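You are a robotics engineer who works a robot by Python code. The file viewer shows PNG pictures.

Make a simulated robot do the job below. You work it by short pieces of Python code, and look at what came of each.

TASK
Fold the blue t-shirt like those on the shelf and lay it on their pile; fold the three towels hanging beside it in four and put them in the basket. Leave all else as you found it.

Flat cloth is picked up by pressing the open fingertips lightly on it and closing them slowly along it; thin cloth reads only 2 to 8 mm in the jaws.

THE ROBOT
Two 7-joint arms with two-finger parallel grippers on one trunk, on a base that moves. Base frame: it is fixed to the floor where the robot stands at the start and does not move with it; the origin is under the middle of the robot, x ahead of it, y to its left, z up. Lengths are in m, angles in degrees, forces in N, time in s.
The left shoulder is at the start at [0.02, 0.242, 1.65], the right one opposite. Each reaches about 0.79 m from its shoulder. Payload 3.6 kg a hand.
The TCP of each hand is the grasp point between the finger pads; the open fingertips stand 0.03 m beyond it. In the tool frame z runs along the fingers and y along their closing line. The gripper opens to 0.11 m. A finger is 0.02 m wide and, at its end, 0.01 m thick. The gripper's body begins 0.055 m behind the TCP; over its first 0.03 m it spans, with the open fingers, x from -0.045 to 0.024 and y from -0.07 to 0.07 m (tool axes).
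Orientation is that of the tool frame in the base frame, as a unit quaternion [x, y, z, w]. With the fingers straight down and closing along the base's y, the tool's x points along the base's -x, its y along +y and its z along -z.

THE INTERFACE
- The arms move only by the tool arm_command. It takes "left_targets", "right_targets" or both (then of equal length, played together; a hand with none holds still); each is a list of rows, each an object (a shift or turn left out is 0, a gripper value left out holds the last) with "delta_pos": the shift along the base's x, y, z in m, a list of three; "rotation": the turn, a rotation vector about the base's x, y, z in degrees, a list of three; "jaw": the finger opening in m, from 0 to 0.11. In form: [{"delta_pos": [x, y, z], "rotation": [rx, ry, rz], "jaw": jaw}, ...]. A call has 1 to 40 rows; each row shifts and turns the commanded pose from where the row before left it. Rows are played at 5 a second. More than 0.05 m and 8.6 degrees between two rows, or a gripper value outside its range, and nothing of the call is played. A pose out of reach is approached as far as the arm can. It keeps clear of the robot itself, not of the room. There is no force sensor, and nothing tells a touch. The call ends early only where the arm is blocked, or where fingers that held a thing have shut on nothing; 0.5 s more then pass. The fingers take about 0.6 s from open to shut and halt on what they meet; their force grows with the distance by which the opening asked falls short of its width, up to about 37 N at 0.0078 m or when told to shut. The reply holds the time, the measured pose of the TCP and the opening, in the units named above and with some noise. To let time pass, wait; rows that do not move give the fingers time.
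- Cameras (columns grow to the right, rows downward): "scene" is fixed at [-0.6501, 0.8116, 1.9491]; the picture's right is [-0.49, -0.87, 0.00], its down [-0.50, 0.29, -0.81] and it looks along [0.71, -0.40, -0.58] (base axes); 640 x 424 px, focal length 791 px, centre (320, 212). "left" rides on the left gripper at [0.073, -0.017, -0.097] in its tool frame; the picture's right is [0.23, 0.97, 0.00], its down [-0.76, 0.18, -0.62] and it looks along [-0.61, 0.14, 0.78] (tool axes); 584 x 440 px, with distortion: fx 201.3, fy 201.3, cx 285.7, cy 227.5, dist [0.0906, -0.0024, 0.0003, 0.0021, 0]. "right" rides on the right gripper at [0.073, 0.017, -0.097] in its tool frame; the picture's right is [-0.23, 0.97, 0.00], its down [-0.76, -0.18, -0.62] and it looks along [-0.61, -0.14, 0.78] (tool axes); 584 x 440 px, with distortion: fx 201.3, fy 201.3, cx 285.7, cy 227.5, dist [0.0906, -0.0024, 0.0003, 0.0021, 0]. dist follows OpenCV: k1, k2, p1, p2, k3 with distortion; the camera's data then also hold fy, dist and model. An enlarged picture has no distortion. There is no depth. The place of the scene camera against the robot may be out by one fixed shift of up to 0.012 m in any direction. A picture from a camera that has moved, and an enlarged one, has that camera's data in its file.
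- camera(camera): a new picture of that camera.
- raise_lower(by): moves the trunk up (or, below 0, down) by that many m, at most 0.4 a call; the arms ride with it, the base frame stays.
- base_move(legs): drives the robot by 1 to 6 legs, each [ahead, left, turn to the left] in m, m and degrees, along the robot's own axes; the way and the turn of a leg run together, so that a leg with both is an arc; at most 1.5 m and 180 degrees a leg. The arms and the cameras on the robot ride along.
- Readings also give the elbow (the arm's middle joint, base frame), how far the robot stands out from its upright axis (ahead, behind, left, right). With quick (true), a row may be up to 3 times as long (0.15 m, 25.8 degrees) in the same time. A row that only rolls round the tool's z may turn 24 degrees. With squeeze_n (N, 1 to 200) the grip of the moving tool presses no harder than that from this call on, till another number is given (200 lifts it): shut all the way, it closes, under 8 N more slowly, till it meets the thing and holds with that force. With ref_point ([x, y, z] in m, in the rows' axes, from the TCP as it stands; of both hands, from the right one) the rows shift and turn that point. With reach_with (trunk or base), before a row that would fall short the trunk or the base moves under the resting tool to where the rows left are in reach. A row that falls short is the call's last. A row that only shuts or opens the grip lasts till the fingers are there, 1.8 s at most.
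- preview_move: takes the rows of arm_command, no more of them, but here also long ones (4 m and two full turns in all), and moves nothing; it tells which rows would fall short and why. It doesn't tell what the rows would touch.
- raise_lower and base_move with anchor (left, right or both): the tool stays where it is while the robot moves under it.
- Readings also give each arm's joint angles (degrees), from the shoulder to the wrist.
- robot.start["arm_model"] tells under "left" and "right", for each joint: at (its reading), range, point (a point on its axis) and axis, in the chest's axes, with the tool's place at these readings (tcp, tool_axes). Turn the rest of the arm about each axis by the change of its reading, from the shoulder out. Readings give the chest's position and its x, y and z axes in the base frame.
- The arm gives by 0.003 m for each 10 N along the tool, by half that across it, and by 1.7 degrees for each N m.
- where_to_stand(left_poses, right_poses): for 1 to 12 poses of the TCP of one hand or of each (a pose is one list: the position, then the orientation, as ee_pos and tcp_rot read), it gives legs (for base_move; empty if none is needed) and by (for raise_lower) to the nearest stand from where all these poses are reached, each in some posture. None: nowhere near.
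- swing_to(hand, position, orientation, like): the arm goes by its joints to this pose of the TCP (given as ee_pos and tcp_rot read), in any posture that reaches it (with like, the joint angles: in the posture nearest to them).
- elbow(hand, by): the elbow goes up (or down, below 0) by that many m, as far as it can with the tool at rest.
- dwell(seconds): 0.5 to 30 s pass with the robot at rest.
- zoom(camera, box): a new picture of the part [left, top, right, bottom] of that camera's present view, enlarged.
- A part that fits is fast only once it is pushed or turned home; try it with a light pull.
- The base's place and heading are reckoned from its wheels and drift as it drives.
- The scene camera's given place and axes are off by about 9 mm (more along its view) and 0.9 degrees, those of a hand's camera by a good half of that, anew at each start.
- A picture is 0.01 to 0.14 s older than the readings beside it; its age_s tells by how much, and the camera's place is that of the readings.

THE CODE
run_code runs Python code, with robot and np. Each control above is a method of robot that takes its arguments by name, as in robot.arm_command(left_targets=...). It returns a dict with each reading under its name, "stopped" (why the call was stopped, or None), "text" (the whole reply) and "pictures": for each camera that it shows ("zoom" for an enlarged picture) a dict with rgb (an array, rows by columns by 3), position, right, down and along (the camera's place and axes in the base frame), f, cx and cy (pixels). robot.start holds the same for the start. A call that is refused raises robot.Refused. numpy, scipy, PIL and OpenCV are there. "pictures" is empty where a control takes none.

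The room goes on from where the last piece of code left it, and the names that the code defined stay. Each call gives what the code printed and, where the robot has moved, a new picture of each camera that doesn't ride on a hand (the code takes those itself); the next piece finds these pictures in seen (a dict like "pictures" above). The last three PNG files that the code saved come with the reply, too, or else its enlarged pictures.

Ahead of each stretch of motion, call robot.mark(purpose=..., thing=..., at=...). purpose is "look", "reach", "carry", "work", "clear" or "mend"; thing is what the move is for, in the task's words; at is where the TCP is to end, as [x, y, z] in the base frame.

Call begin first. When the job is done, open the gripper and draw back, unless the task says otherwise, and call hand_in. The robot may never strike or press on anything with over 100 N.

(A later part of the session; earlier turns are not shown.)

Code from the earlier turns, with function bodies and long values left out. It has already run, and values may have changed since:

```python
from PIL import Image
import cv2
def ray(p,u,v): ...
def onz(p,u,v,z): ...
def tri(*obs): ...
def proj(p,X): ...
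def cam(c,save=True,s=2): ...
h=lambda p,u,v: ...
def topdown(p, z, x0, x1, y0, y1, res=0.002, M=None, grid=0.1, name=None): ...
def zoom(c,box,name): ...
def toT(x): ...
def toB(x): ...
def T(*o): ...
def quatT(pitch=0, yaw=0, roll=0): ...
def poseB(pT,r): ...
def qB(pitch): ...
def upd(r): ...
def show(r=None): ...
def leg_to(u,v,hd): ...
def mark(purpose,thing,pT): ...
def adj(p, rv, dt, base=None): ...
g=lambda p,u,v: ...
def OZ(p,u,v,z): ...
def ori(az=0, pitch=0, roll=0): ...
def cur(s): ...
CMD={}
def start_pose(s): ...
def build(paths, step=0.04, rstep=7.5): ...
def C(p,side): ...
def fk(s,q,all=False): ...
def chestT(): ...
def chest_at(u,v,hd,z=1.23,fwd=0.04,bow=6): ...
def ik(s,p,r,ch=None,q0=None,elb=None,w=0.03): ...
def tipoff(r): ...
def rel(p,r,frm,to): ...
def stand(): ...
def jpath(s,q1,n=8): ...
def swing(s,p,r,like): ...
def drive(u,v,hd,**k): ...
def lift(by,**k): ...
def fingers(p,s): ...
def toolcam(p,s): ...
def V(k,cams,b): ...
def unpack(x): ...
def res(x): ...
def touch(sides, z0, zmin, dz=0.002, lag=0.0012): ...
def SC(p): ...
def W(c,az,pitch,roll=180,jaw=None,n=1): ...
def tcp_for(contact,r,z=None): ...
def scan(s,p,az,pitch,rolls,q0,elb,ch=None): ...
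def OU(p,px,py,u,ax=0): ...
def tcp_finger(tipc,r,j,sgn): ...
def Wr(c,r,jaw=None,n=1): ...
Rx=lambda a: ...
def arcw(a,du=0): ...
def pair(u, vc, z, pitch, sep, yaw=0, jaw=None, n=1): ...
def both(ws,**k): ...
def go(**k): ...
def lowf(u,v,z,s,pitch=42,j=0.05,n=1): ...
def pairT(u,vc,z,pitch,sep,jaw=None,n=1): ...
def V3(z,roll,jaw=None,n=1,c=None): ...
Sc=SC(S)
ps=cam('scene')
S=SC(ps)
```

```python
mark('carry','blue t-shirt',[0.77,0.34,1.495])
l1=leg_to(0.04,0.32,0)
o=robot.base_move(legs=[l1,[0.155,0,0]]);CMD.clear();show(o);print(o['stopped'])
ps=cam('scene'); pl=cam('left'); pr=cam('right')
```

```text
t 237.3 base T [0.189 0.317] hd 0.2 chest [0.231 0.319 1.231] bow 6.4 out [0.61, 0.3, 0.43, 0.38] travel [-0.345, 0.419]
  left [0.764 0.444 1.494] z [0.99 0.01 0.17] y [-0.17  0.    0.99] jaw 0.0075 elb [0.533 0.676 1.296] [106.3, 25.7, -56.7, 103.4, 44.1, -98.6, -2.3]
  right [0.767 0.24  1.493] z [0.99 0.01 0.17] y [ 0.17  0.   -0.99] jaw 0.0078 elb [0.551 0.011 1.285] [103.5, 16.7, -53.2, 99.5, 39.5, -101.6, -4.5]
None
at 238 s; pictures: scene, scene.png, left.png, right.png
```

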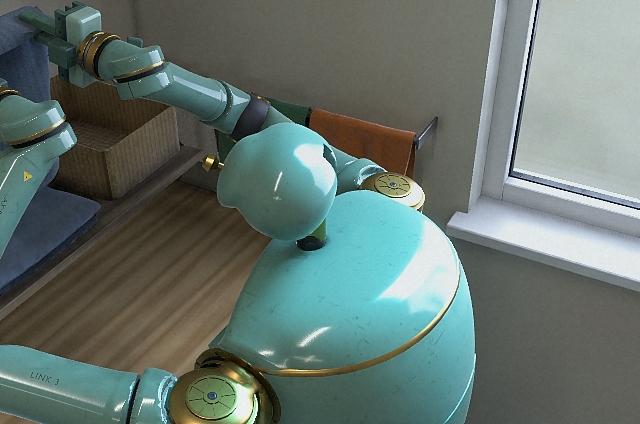

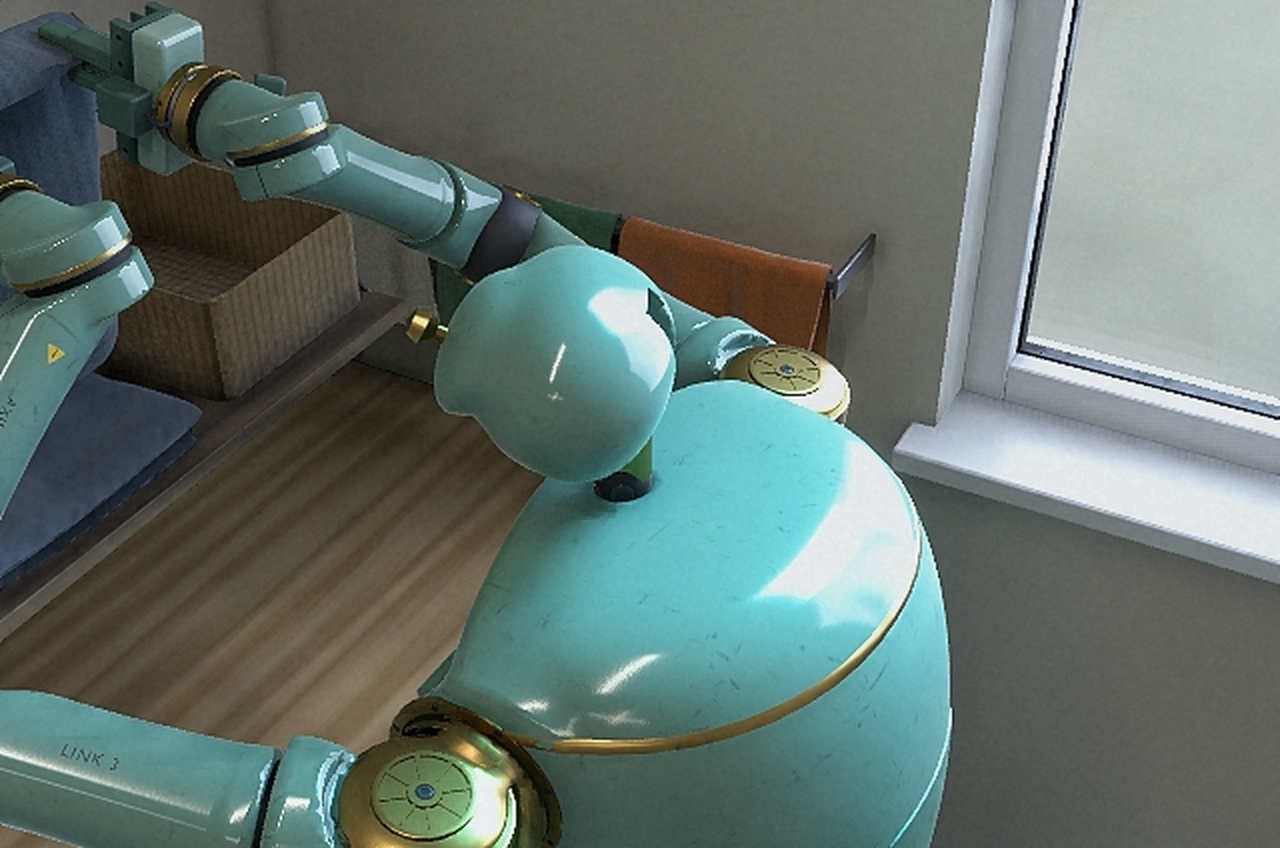

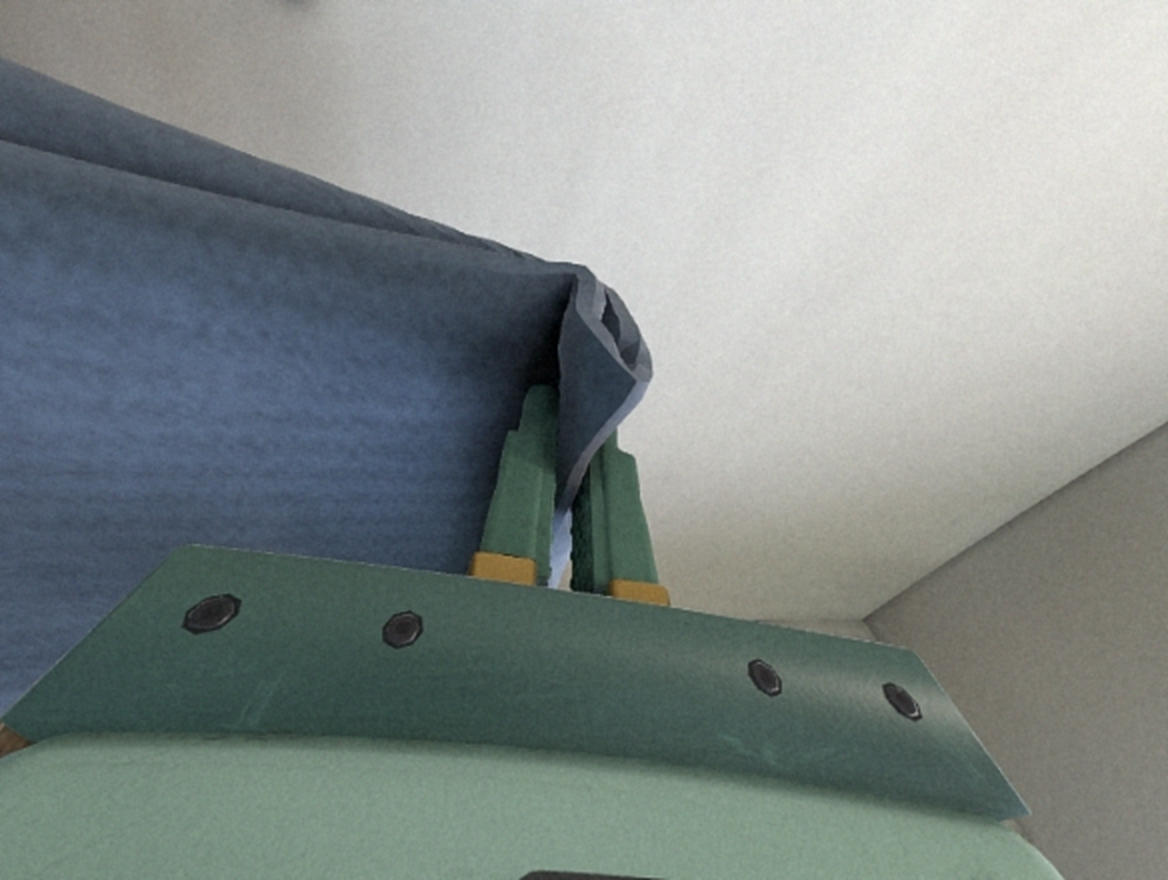

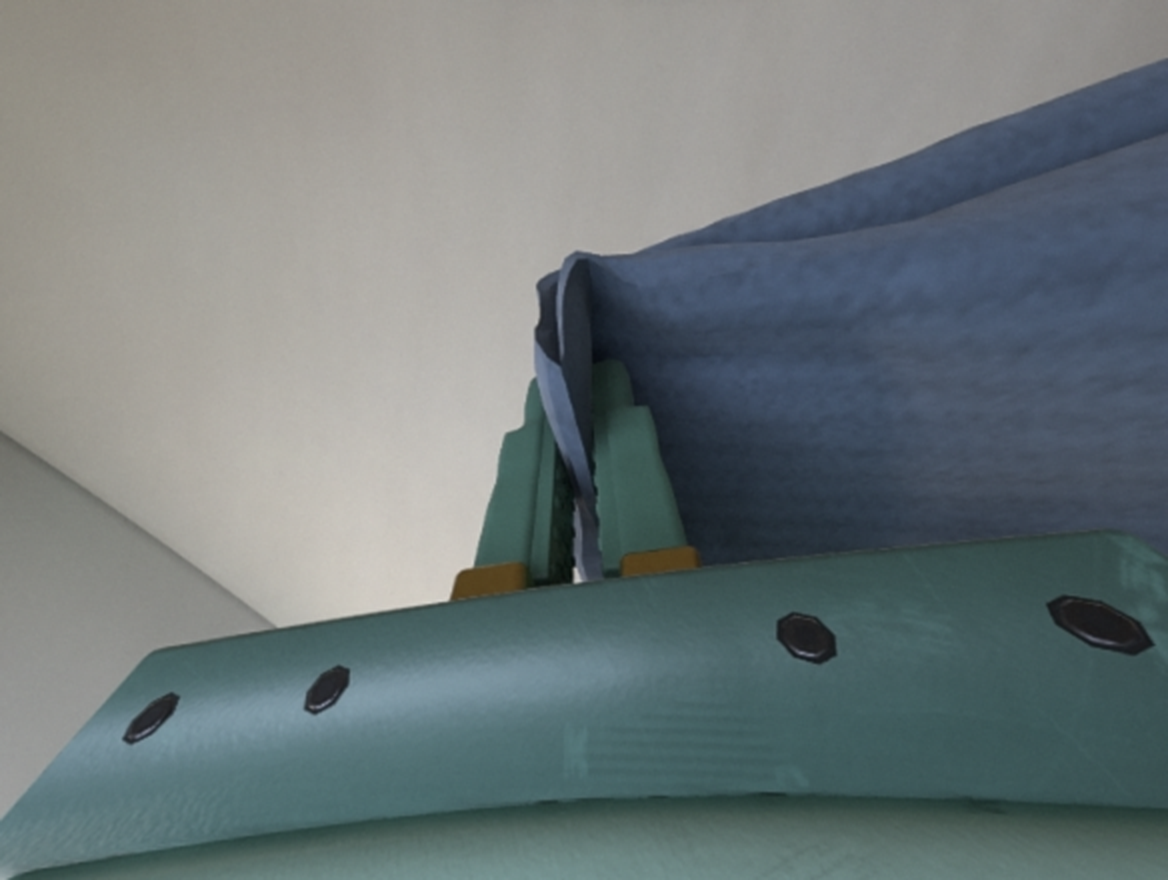

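```python
S=SC(ps)
z=zoom('scene',[0,0,150,100],'z1.png');Zs=SC(z)
im=z['rgb'].copy()
p,r=cur('right');Q=r.as_matrix()
pts=[]
for a in (-0.01,0.01):
    for b in (-0.0139,-0.0039):
        pts.append(p+Q@np.array([a,b,0.03]))
for a in (-0.045,0.024):
    for b in (-0.07,0.07):
        pts.append(p+Q@np.array([a,b,-0.055]))
uv,_=proj(Zs,np.array([toB(x) for x in pts]))
for x in uv: cv2.circle(im,(int(x[0]),int(x[1])),2,(255,0,0),-1)
Image.fromarray(im).resize((1280,848),Image.LANCZOS).save('z1.png');print(uv.round(1))
for u,zz,pt in [(1.0,1.47,100),(1.01,1.46,100),(1.02,1.45,100),(1.01,1.48,100),(1.02,1.44,105)]:
    try:
        o=both([pair(u,0.338,zz,pt,0.204)],preview=True)
    except Exception as e: print(e)
```

```text
[[ 78.1  69.2]
 [ 80.6  95.2]
 [119.9  50.6]
 [122.2  76.4]
 [183.1  34.4]
 [210.9 402.2]
 [329.2 -31.1]
 [345.3 326.5]]
6 rows; every row is in reach
6 rows; every row is in reach
6 rows; every row is in reach
6 rows; every row is in reach
6 rows; every row is in reach
at 238 s; pictures: scene, z1.png
```

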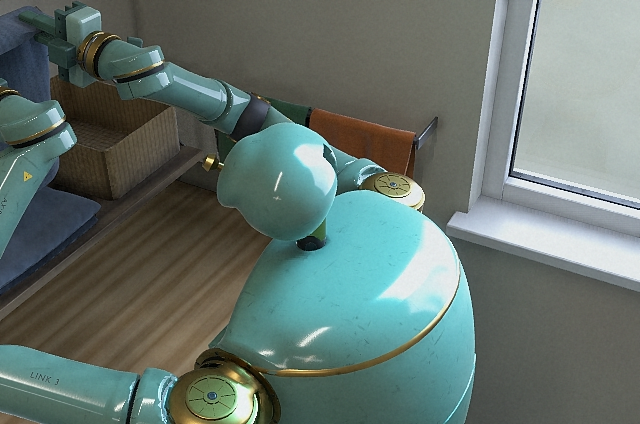

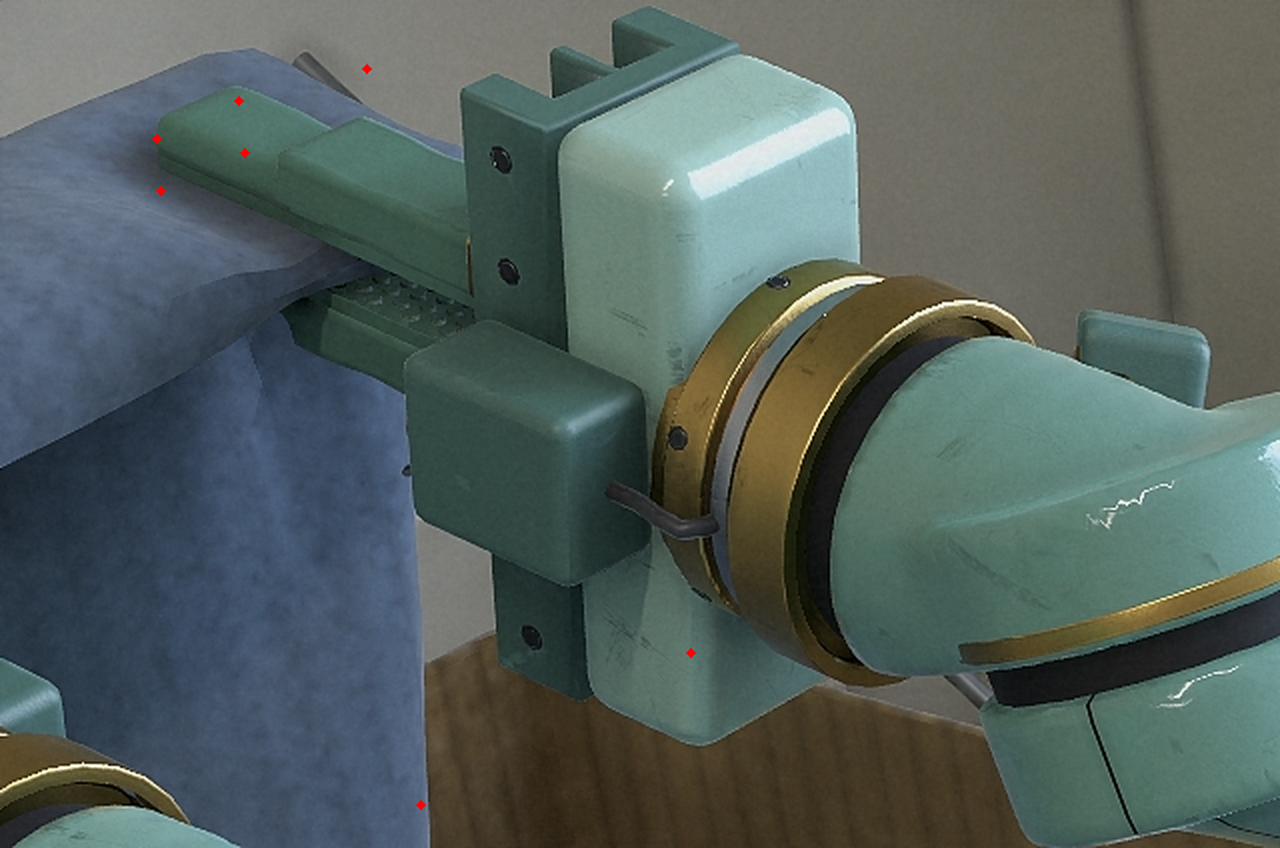

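```python
for u,zz,pt in [(1.02,1.47,100),(1.025,1.465,100),(1.03,1.46,100),(1.025,1.47,105),(1.02,1.48,105)]:
    print(u,zz,pt,end=' ')
    try:
        o=both([pair(u,0.338,zz,pt,0.204)],preview=True)
    except Exception as e: print(e)
```

```text
1.02 1.47 100 6 rows; right hand would fall short: row 6 (row 6: the arm is stretched; short by 0.007 m and 0.0 degrees; the last pose is in reach with the trunk moved by 0.1 m; with reach_with the robot looks for a place from which the rows are in reach)
1.025 1.465 100 6 rows; right hand would fall short: row 6 (row 6: the arm is stretched; short by 0.009 m and 0.0 degrees; no clear posture reaches the last pose from here; it does with the base 0.1 m ahead and 0.0 to the left; with reach_with the robot looks for a place from which the rows are in reach)
1.03 1.46 100 6 rows; left hand would fall short: row 6 (row 6: the arm is stretched; short by 0.006 m and 0.0 degrees; no clear posture reaches the last pose from here; it does with the base 0.1 m ahead and 0.0 to the left; with reach_with the robot looks for a place from which the rows are in reach)
right hand would fall short: row 6 (row 6: the arm is stretched; short by 0.013 m and 0.0 degrees; no clear posture reaches the last pose from here; it does with the base 0.1 m ahead and 0.0 to the left; with reach_with the robot looks for a place from which the rows are in reach)
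1.025 1.47 105 6 rows; right hand would fall short: row 6 (row 6: the arm is stretched; short by 0.01 m and 0.0 degrees; no clear posture reaches the last pose from here; it does with the base 0.1 m ahead and 0.0 to the left; with reach_with the robot looks for a place from which the rows are in reach)
1.02 1.48 105 6 rows; right hand would fall short: row 6 (row 6: the arm is stretched; short by 0.007 m and 0.0 degrees; no clear posture reaches the last pose from here; it does with the base 0.1 m ahead and 0.0 to the left; with reach_with the robot looks for a place from which the rows are in reach)
at 238 s; pictures: scene
```

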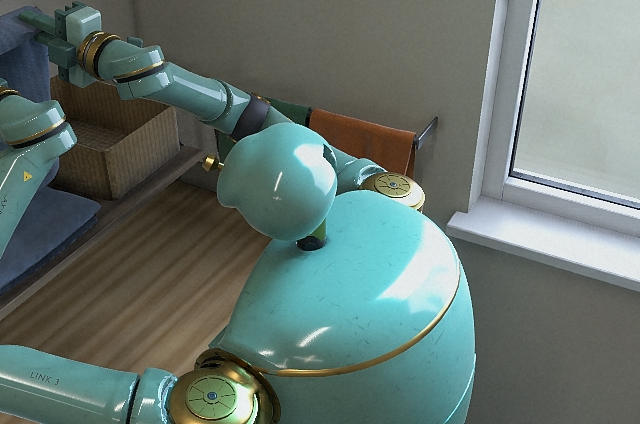

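```python
mark('carry','blue t-shirt',[0.925,0.338,1.365])
both([pair(0.96,0.338,1.50,102,0.204),pair(1.003,0.338,1.485,104,0.204,n=2),pair(1.012,0.338,1.458,104,0.204,n=2),pair(0.995,0.338,1.42,103,0.204,n=3),pair(0.955,0.338,1.37,102,0.204,n=3)],step=0.035)
ps=cam('scene'); pl=cam('left'); pr=cam('right')
```

```text
t 242.6 base T [0.189 0.317] hd 0.2 chest [0.23  0.319 1.231] bow 6.4 out [0.77, 0.3, 0.39, 0.36] travel [-0.345, 0.419]
  left [0.924 0.44  1.364] z [0.98 0.   0.21] y [-0.21 -0.    0.98] jaw 0.0075 elb [0.551 0.637 1.225] [93.2, 18.8, -66.0, 74.3, 7.7, -60.2, -1.3]
  right [0.923 0.236 1.364] z [0.98 0.   0.21] y [ 0.21 -0.   -0.98] jaw 0.0078 elb [0.559 0.031 1.224] [93.0, 13.7, -64.9, 71.7, 6.5, -62.5, -1.7]
at 245 s; pictures: scene, scene.png, left.png, right.png
```

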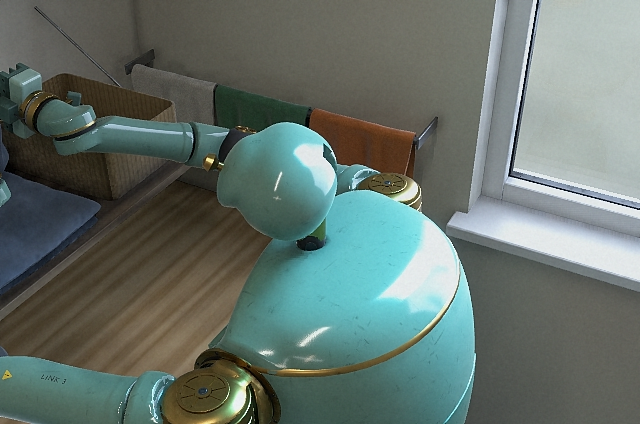

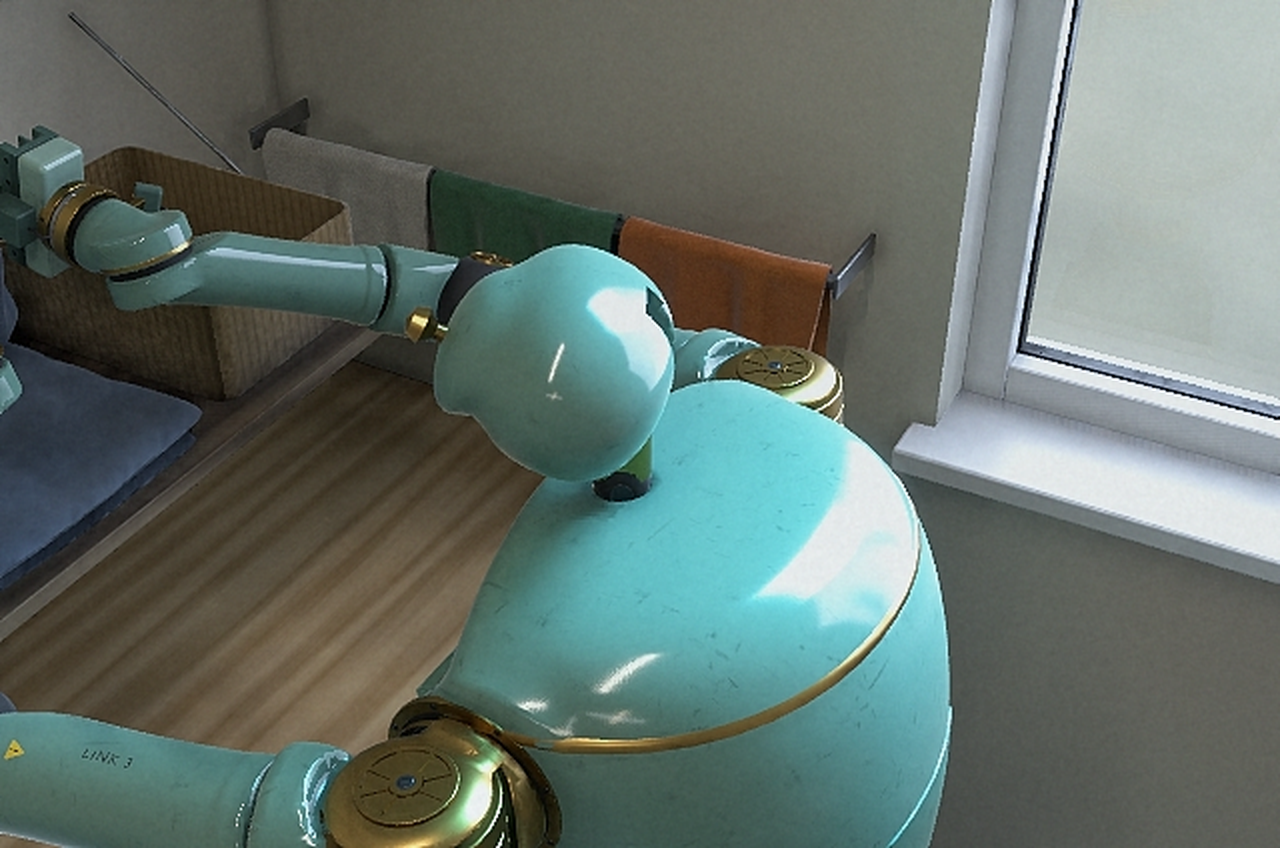

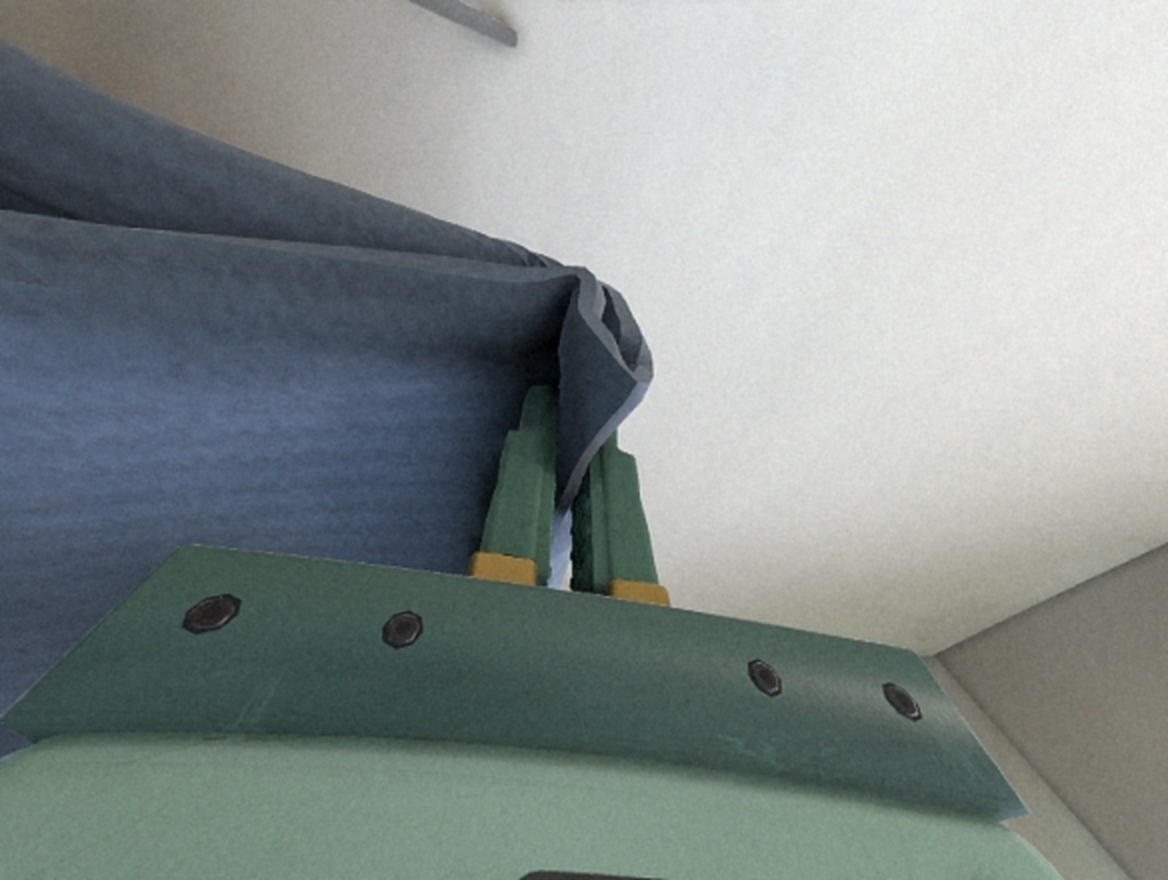

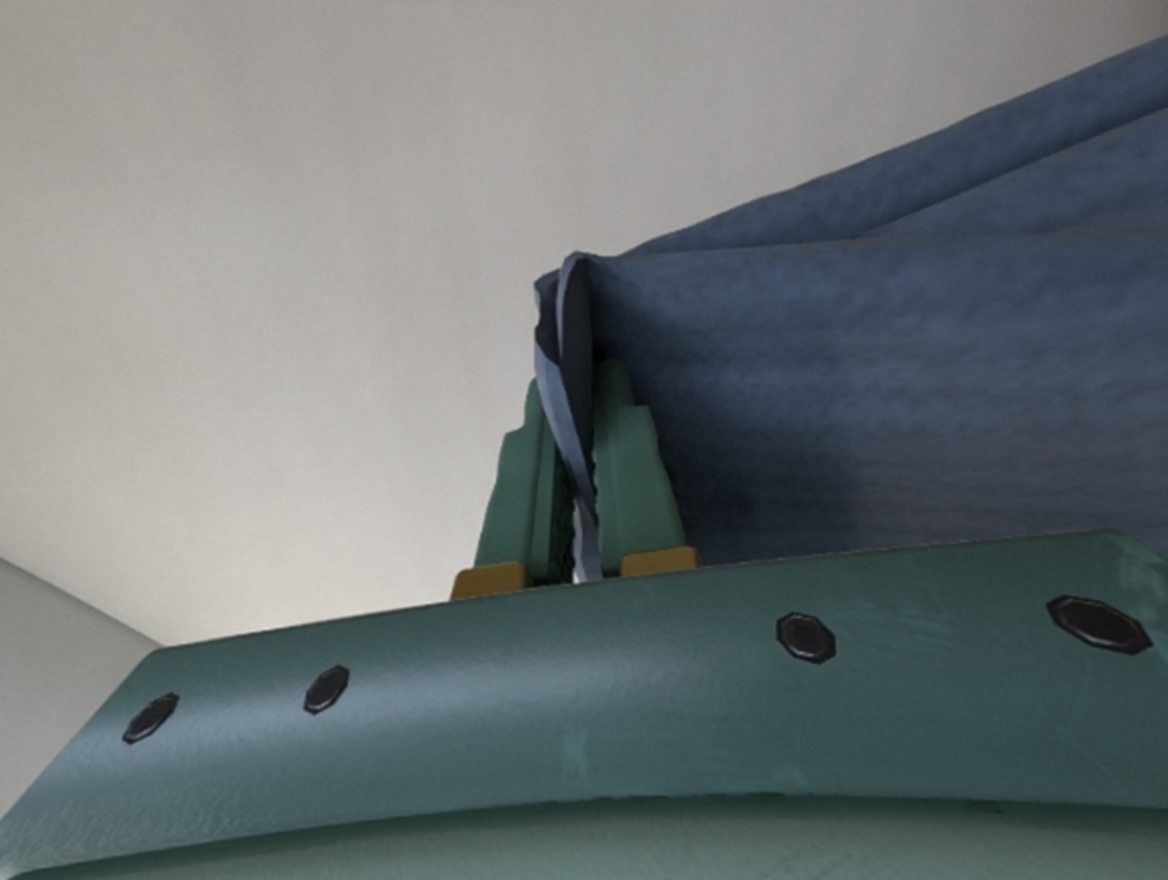

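```python
mark('carry','blue t-shirt',[0.75,0.338,1.195])
both([pair(0.90,0.338,1.315,100,0.204),pair(0.845,0.338,1.265,96,0.204),pair(0.803,0.338,1.228,92,0.204),pair(0.78,0.338,1.195,90,0.204,n=2)],step=0.025)
ps=cam('scene'); pl=cam('left'); pr=cam('right')
```

```text
t 248.3 base T [0.189 0.317] hd 0.2 chest [0.23  0.319 1.23 ] bow 6.4 out [0.59, 0.3, 0.46, 0.41] travel [-0.345, 0.419]
  left [0.748 0.44  1.196] z [ 1.   -0.    0.01] y [-0.01 -0.    1.  ] jaw 0.0075 elb [0.494 0.705 1.098] [65.7, 32.0, -63.2, 124.0, 15.5, -99.4, 9.0]
  right [0.746 0.236 1.196] z [1.   0.   0.01] y [ 0.01 -0.   -1.  ] jaw 0.0078 elb [ 0.506 -0.026  1.081] [63.8, 24.2, -61.9, 121.2, 13.5, -103.2, 6.7]
at 250 s; pictures: scene, scene.png, left.png, right.png
```

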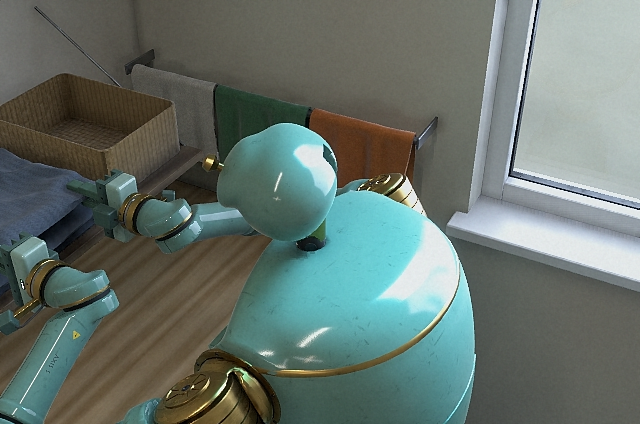

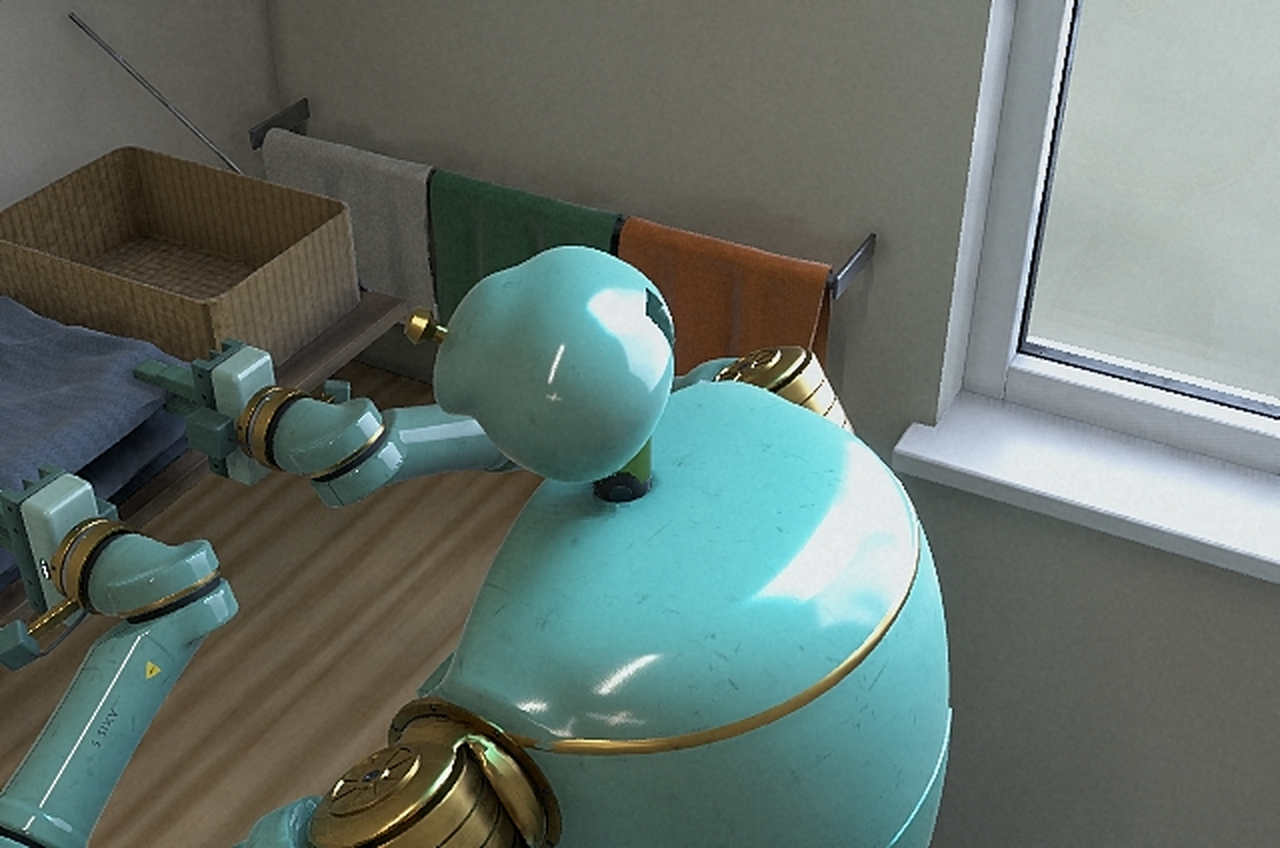

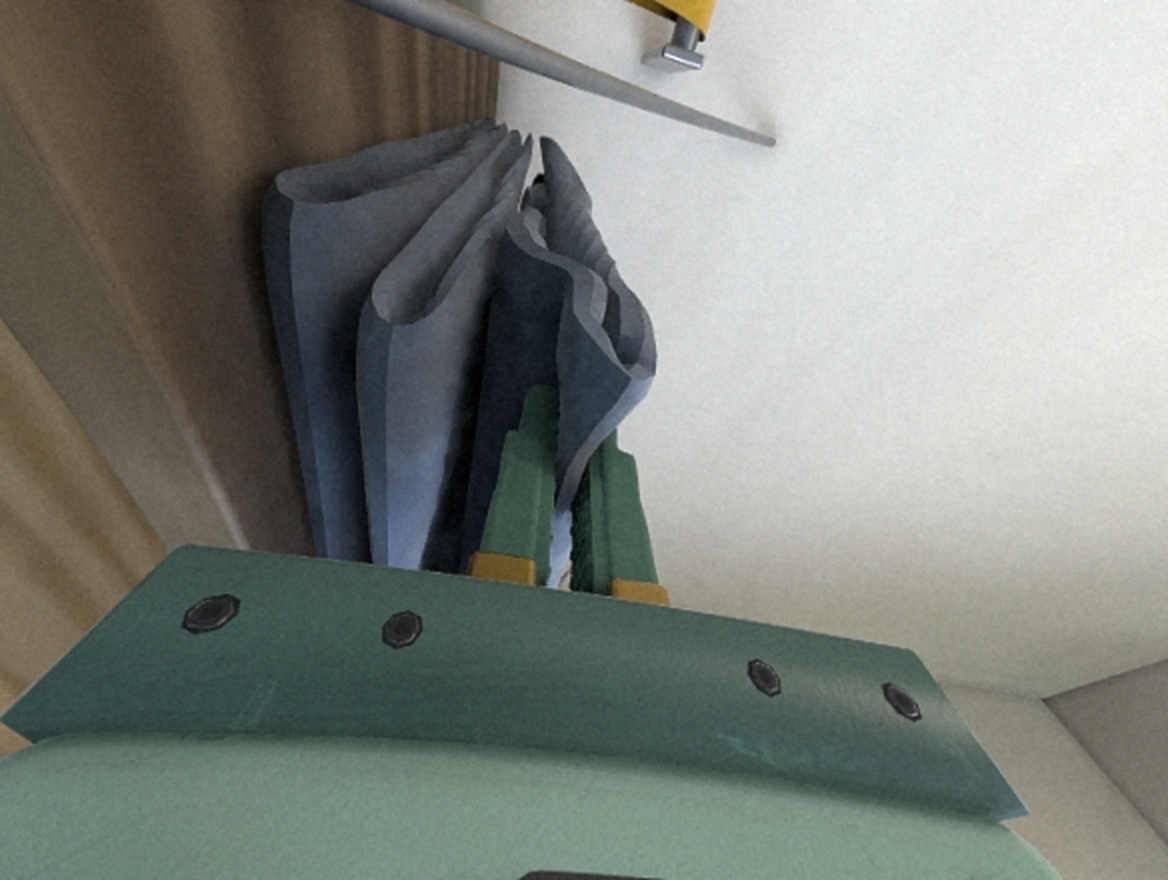

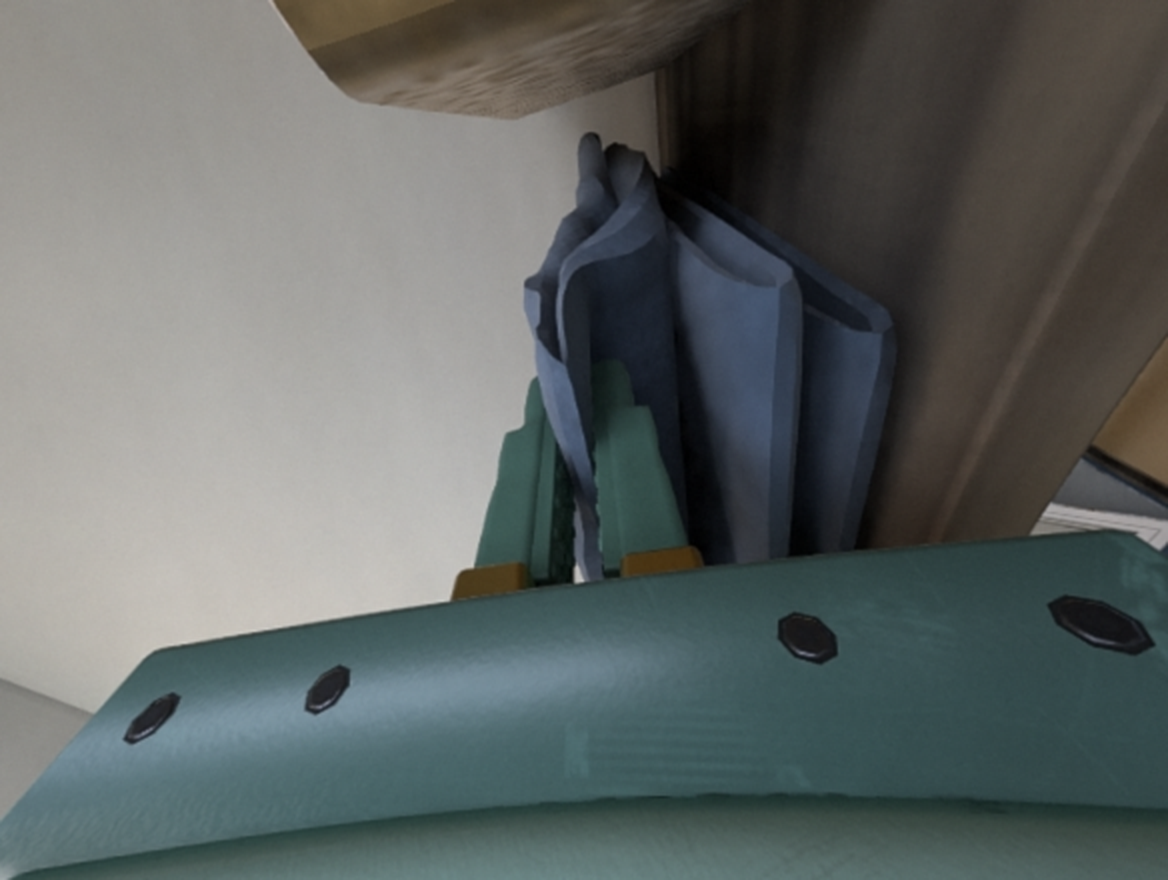

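```python
L=C(pl,'l');Rr=C(pr,'r');S=SC(ps)
print(toT(L['position']).round(3),toT(Rr['position']).round(3))
print('L top sample front-left',[OZ(*h(L,385,320),z) for z in (1.155,1.16,1.165)])
print('L low sample front-left',[OZ(*h(L,290,200),z) for z in (1.135,1.14)])
print('R top sample front-right',[OZ(*h(Rr,778,286),z) for z in (1.155,1.16,1.165)])
print('R low sample front-right',[OZ(*h(Rr,870,330),z) for z in (1.135,1.14)])
for nm,P,px in [('Lcollar',L,(543,136)),('Lhem',L,(540,176)),('Lpile',L,(531,136)),('Rcollar',Rr,(590,133)),('Rhem',Rr,(615,146)),('Rpile',Rr,(665,177))]:
    print(nm,[OU(*h(P,*px),u) for u in (1.0,1.04,1.07)])
a=zoom('left',[220,40,360,210],'z1.png');b=zoom('right',[240,40,380,210],'z2.png');c=zoom('scene',[0,130,150,290],'z3.png')
```

```text
[0.657 0.516 1.18 ] [0.662 0.17  1.186]
L top sample front-left [array([0.725, 0.484, 1.155]), array([0.711, 0.49 , 1.16 ]), array([0.697, 0.497, 1.165])]
L low sample front-left [array([0.742, 0.493, 1.135]), array([0.732, 0.496, 1.14 ])]
R top sample front-right [array([0.74 , 0.201, 1.155]), array([0.727, 0.196, 1.16 ]), array([0.715, 0.191, 1.165])]
R low sample front-right [array([0.744, 0.216, 1.135]), array([0.736, 0.212, 1.14 ])]
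Lcollar [array([1.    , 0.5021, 1.1628]), array([1.04  , 0.5005, 1.1608]), array([1.07  , 0.4992, 1.1593])]
Lhem [array([1.    , 0.4819, 1.1645]), array([1.04  , 0.4779, 1.1627]), array([1.07  , 0.4749, 1.1614])]
Lpile [array([1.    , 0.5002, 1.1552]), array([1.04  , 0.4984, 1.1524]), array([1.07  , 0.497 , 1.1503])]
Rcollar [array([1.    , 0.1801, 1.1781]), array([1.04  , 0.1813, 1.1772]), array([1.07  , 0.1822, 1.1765])]
Rhem [array([1.    , 0.1898, 1.1634]), array([1.04  , 0.1921, 1.1608]), array([1.07  , 0.1938, 1.1588])]
Rpile [array([1.    , 0.213 , 1.1329]), array([1.04  , 0.2181, 1.1267]), array([1.07  , 0.2218, 1.122 ])]
at 250 s; pictures: z1.png, z2.png, z3.png
```

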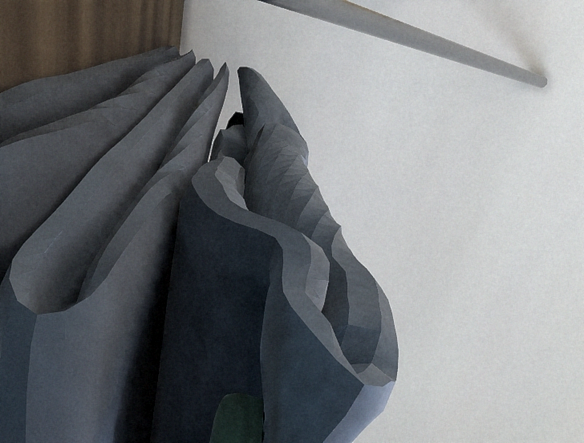

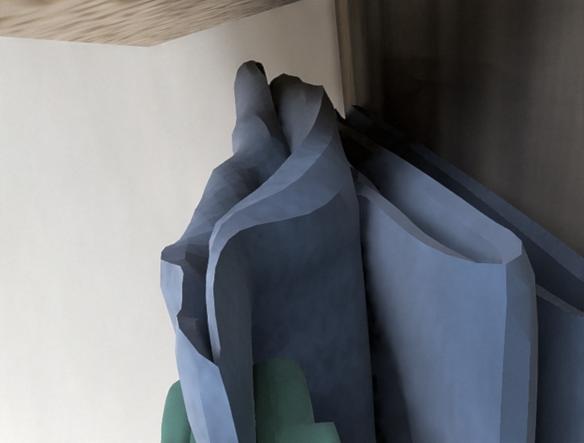

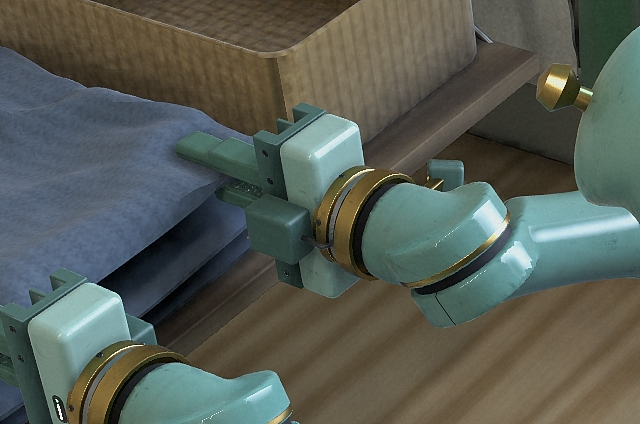

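```python
mark('carry','blue t-shirt',[0.742,0.34,1.174])
both([pair(0.772,0.34,1.174,90,0.204,n=3)])
mark('clear','blue t-shirt',[0.66,0.34,1.19])
both([pair(0.772,0.34,1.187,90,0.204,jaw=0.034,n=4),pair(0.745,0.34,1.186,90,0.204,n=3),pair(0.70,0.34,1.186,90,0.204,n=3)])
ps=cam('scene'); pl=cam('left'); pr=cam('right')
```

```text
t 250.7 base T [0.189 0.317] hd 0.2 chest [0.23  0.319 1.231] bow 6.4 out [0.58, 0.3, 0.46, 0.42] travel [-0.345, 0.419]
  left [0.741 0.44  1.176] z [1.   0.   0.01] y [-0.01  0.    1.  ] jaw 0.0075 elb [0.486 0.711 1.091] [63.9, 33.3, -65.7, 124.9, 12.2, -99.1, 11.6]
  right [0.739 0.238 1.175] z [1.   0.   0.01] y [ 0.01 -0.   -1.  ] jaw 0.0078 elb [ 0.5   -0.029  1.073] [62.0, 24.9, -64.7, 121.8, 10.6, -103.3, 9.3]
t 253.2 base T [0.189 0.317] hd 0.2 chest [0.23  0.319 1.231] bow 6.4 out [0.51, 0.3, 0.46, 0.41] travel [-0.345, 0.419]
  left [0.668 0.442 1.187] z [ 1. -0.  0.] y [-0. -0.  1.] jaw 0.0338 elb [0.473 0.705 1.066] [57.6, 31.9, -62.3, 139.8, 17.0, -115.7, 11.5]
  right [0.666 0.237 1.187] z [1. 0. 0.] y [ 0. -0. -1.] jaw 0.0341 elb [ 0.485 -0.014  1.044] [55.5, 22.0, -62.4, 136.0, 13.6, -119.5, 8.2]
at 253 s; pictures: scene, scene.png, left.png, right.png
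```

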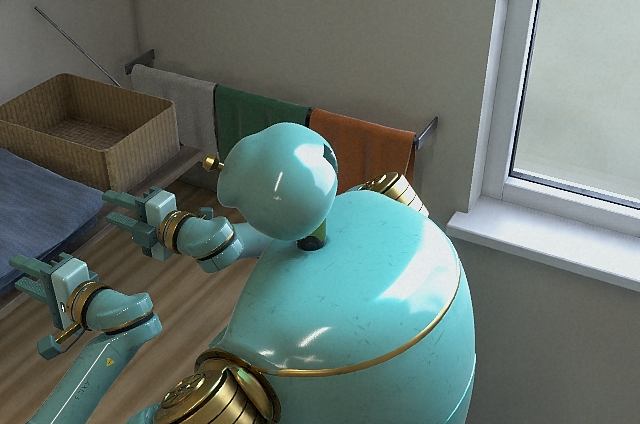

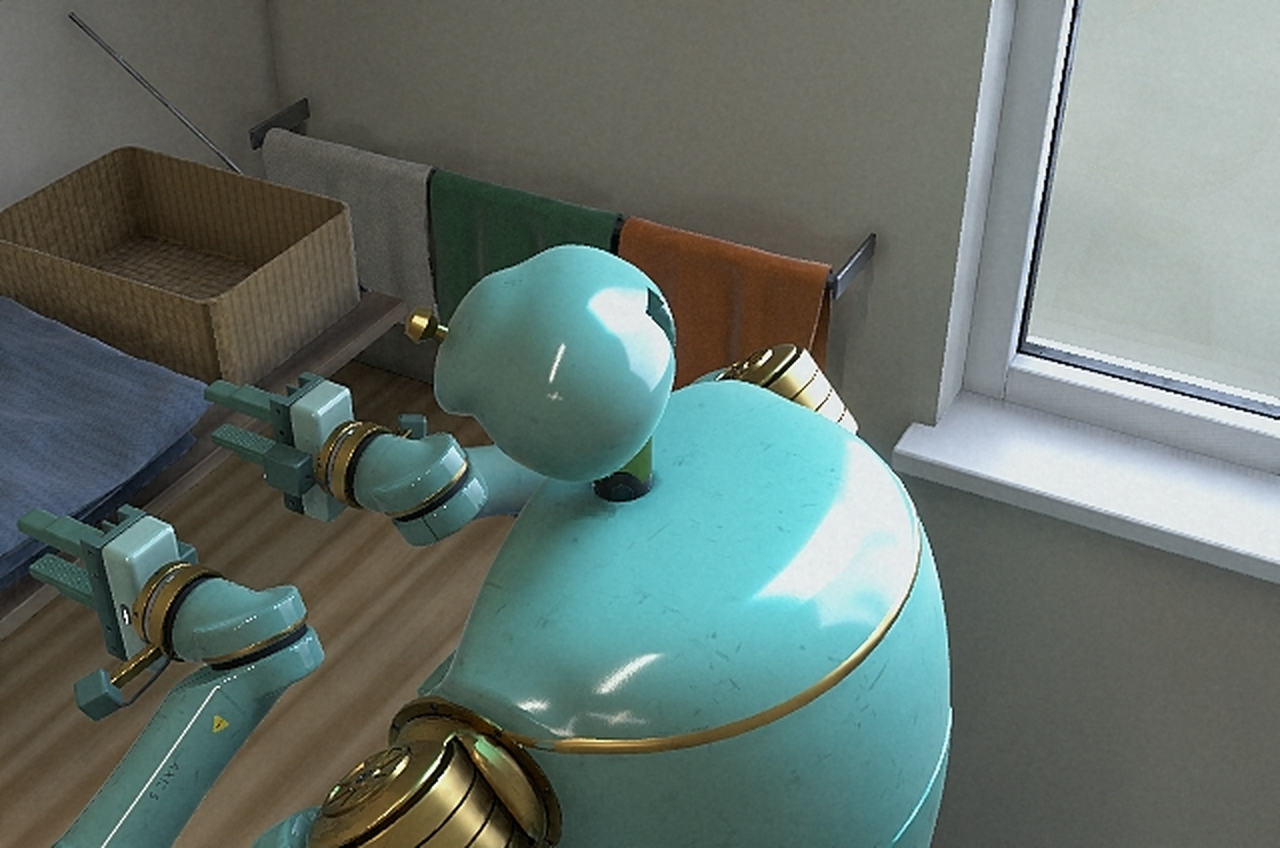

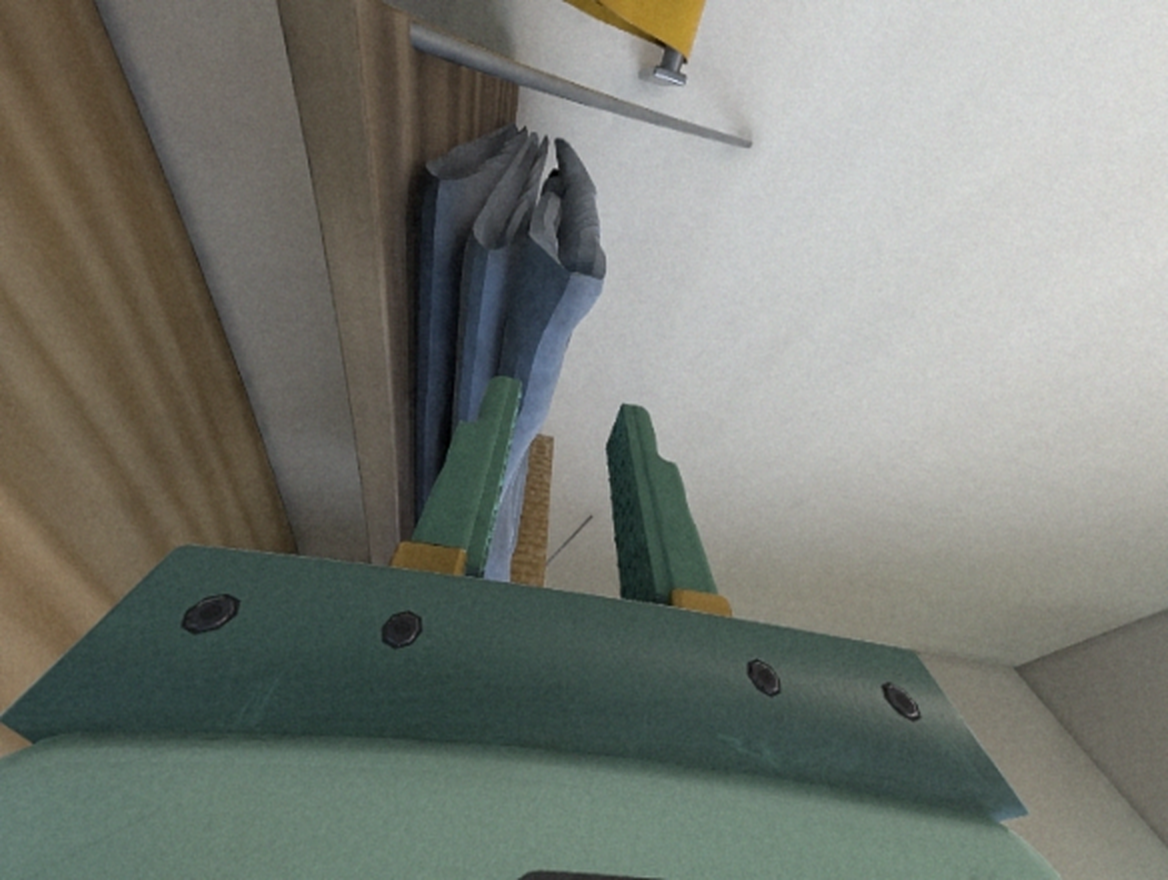

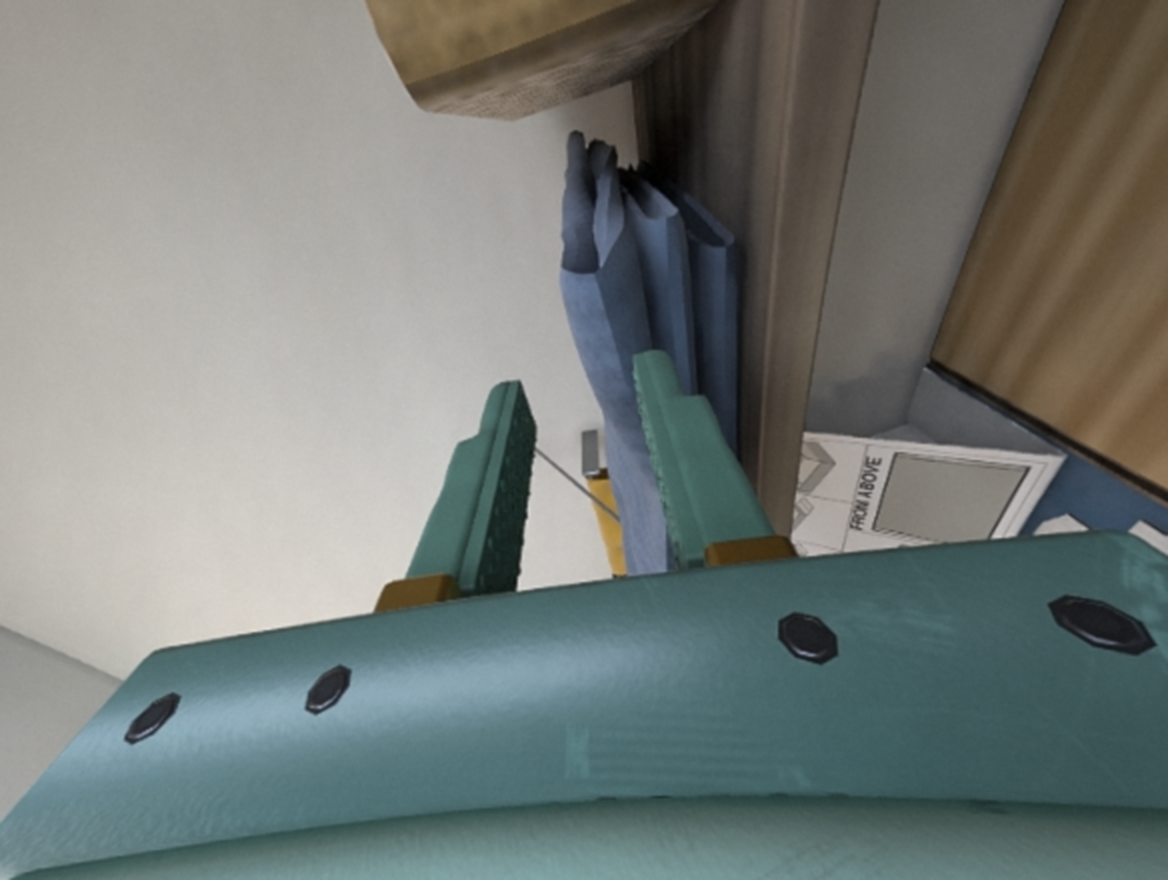

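```python
mark('reach','orange towel',[0.36,0.04,1.19])
drive(-0.12,0.12,0)
ps=cam('scene')
z1=zoom('scene',[290,90,450,230],'z1.png');z2=zoom('scene',[0,50,210,290],'z2.png')
```

```text
t 256.1 base T [-0.116  0.125] hd -0.4 chest [-0.078  0.125  1.231] bow 6.3 out [0.51, 0.29, 0.46, 0.41] travel [-0.345, 0.418]
  left [0.361 0.245 1.187] z [ 1.   -0.01  0.01] y [-0.01 -0.    1.  ] jaw 0.0338 elb [0.169 0.51  1.066] [57.6, 31.9, -62.4, 139.7, 16.9, -115.7, 11.6]
  right [0.358 0.041 1.188] z [ 1. -0.  0.] y [ 0. -0. -1.] jaw 0.0341 elb [ 0.176 -0.21   1.044] [55.6, 22.0, -62.3, 135.9, 13.6, -119.4, 8.2]
at 256 s; pictures: scene, scene.png, z1.png, z2.png
```

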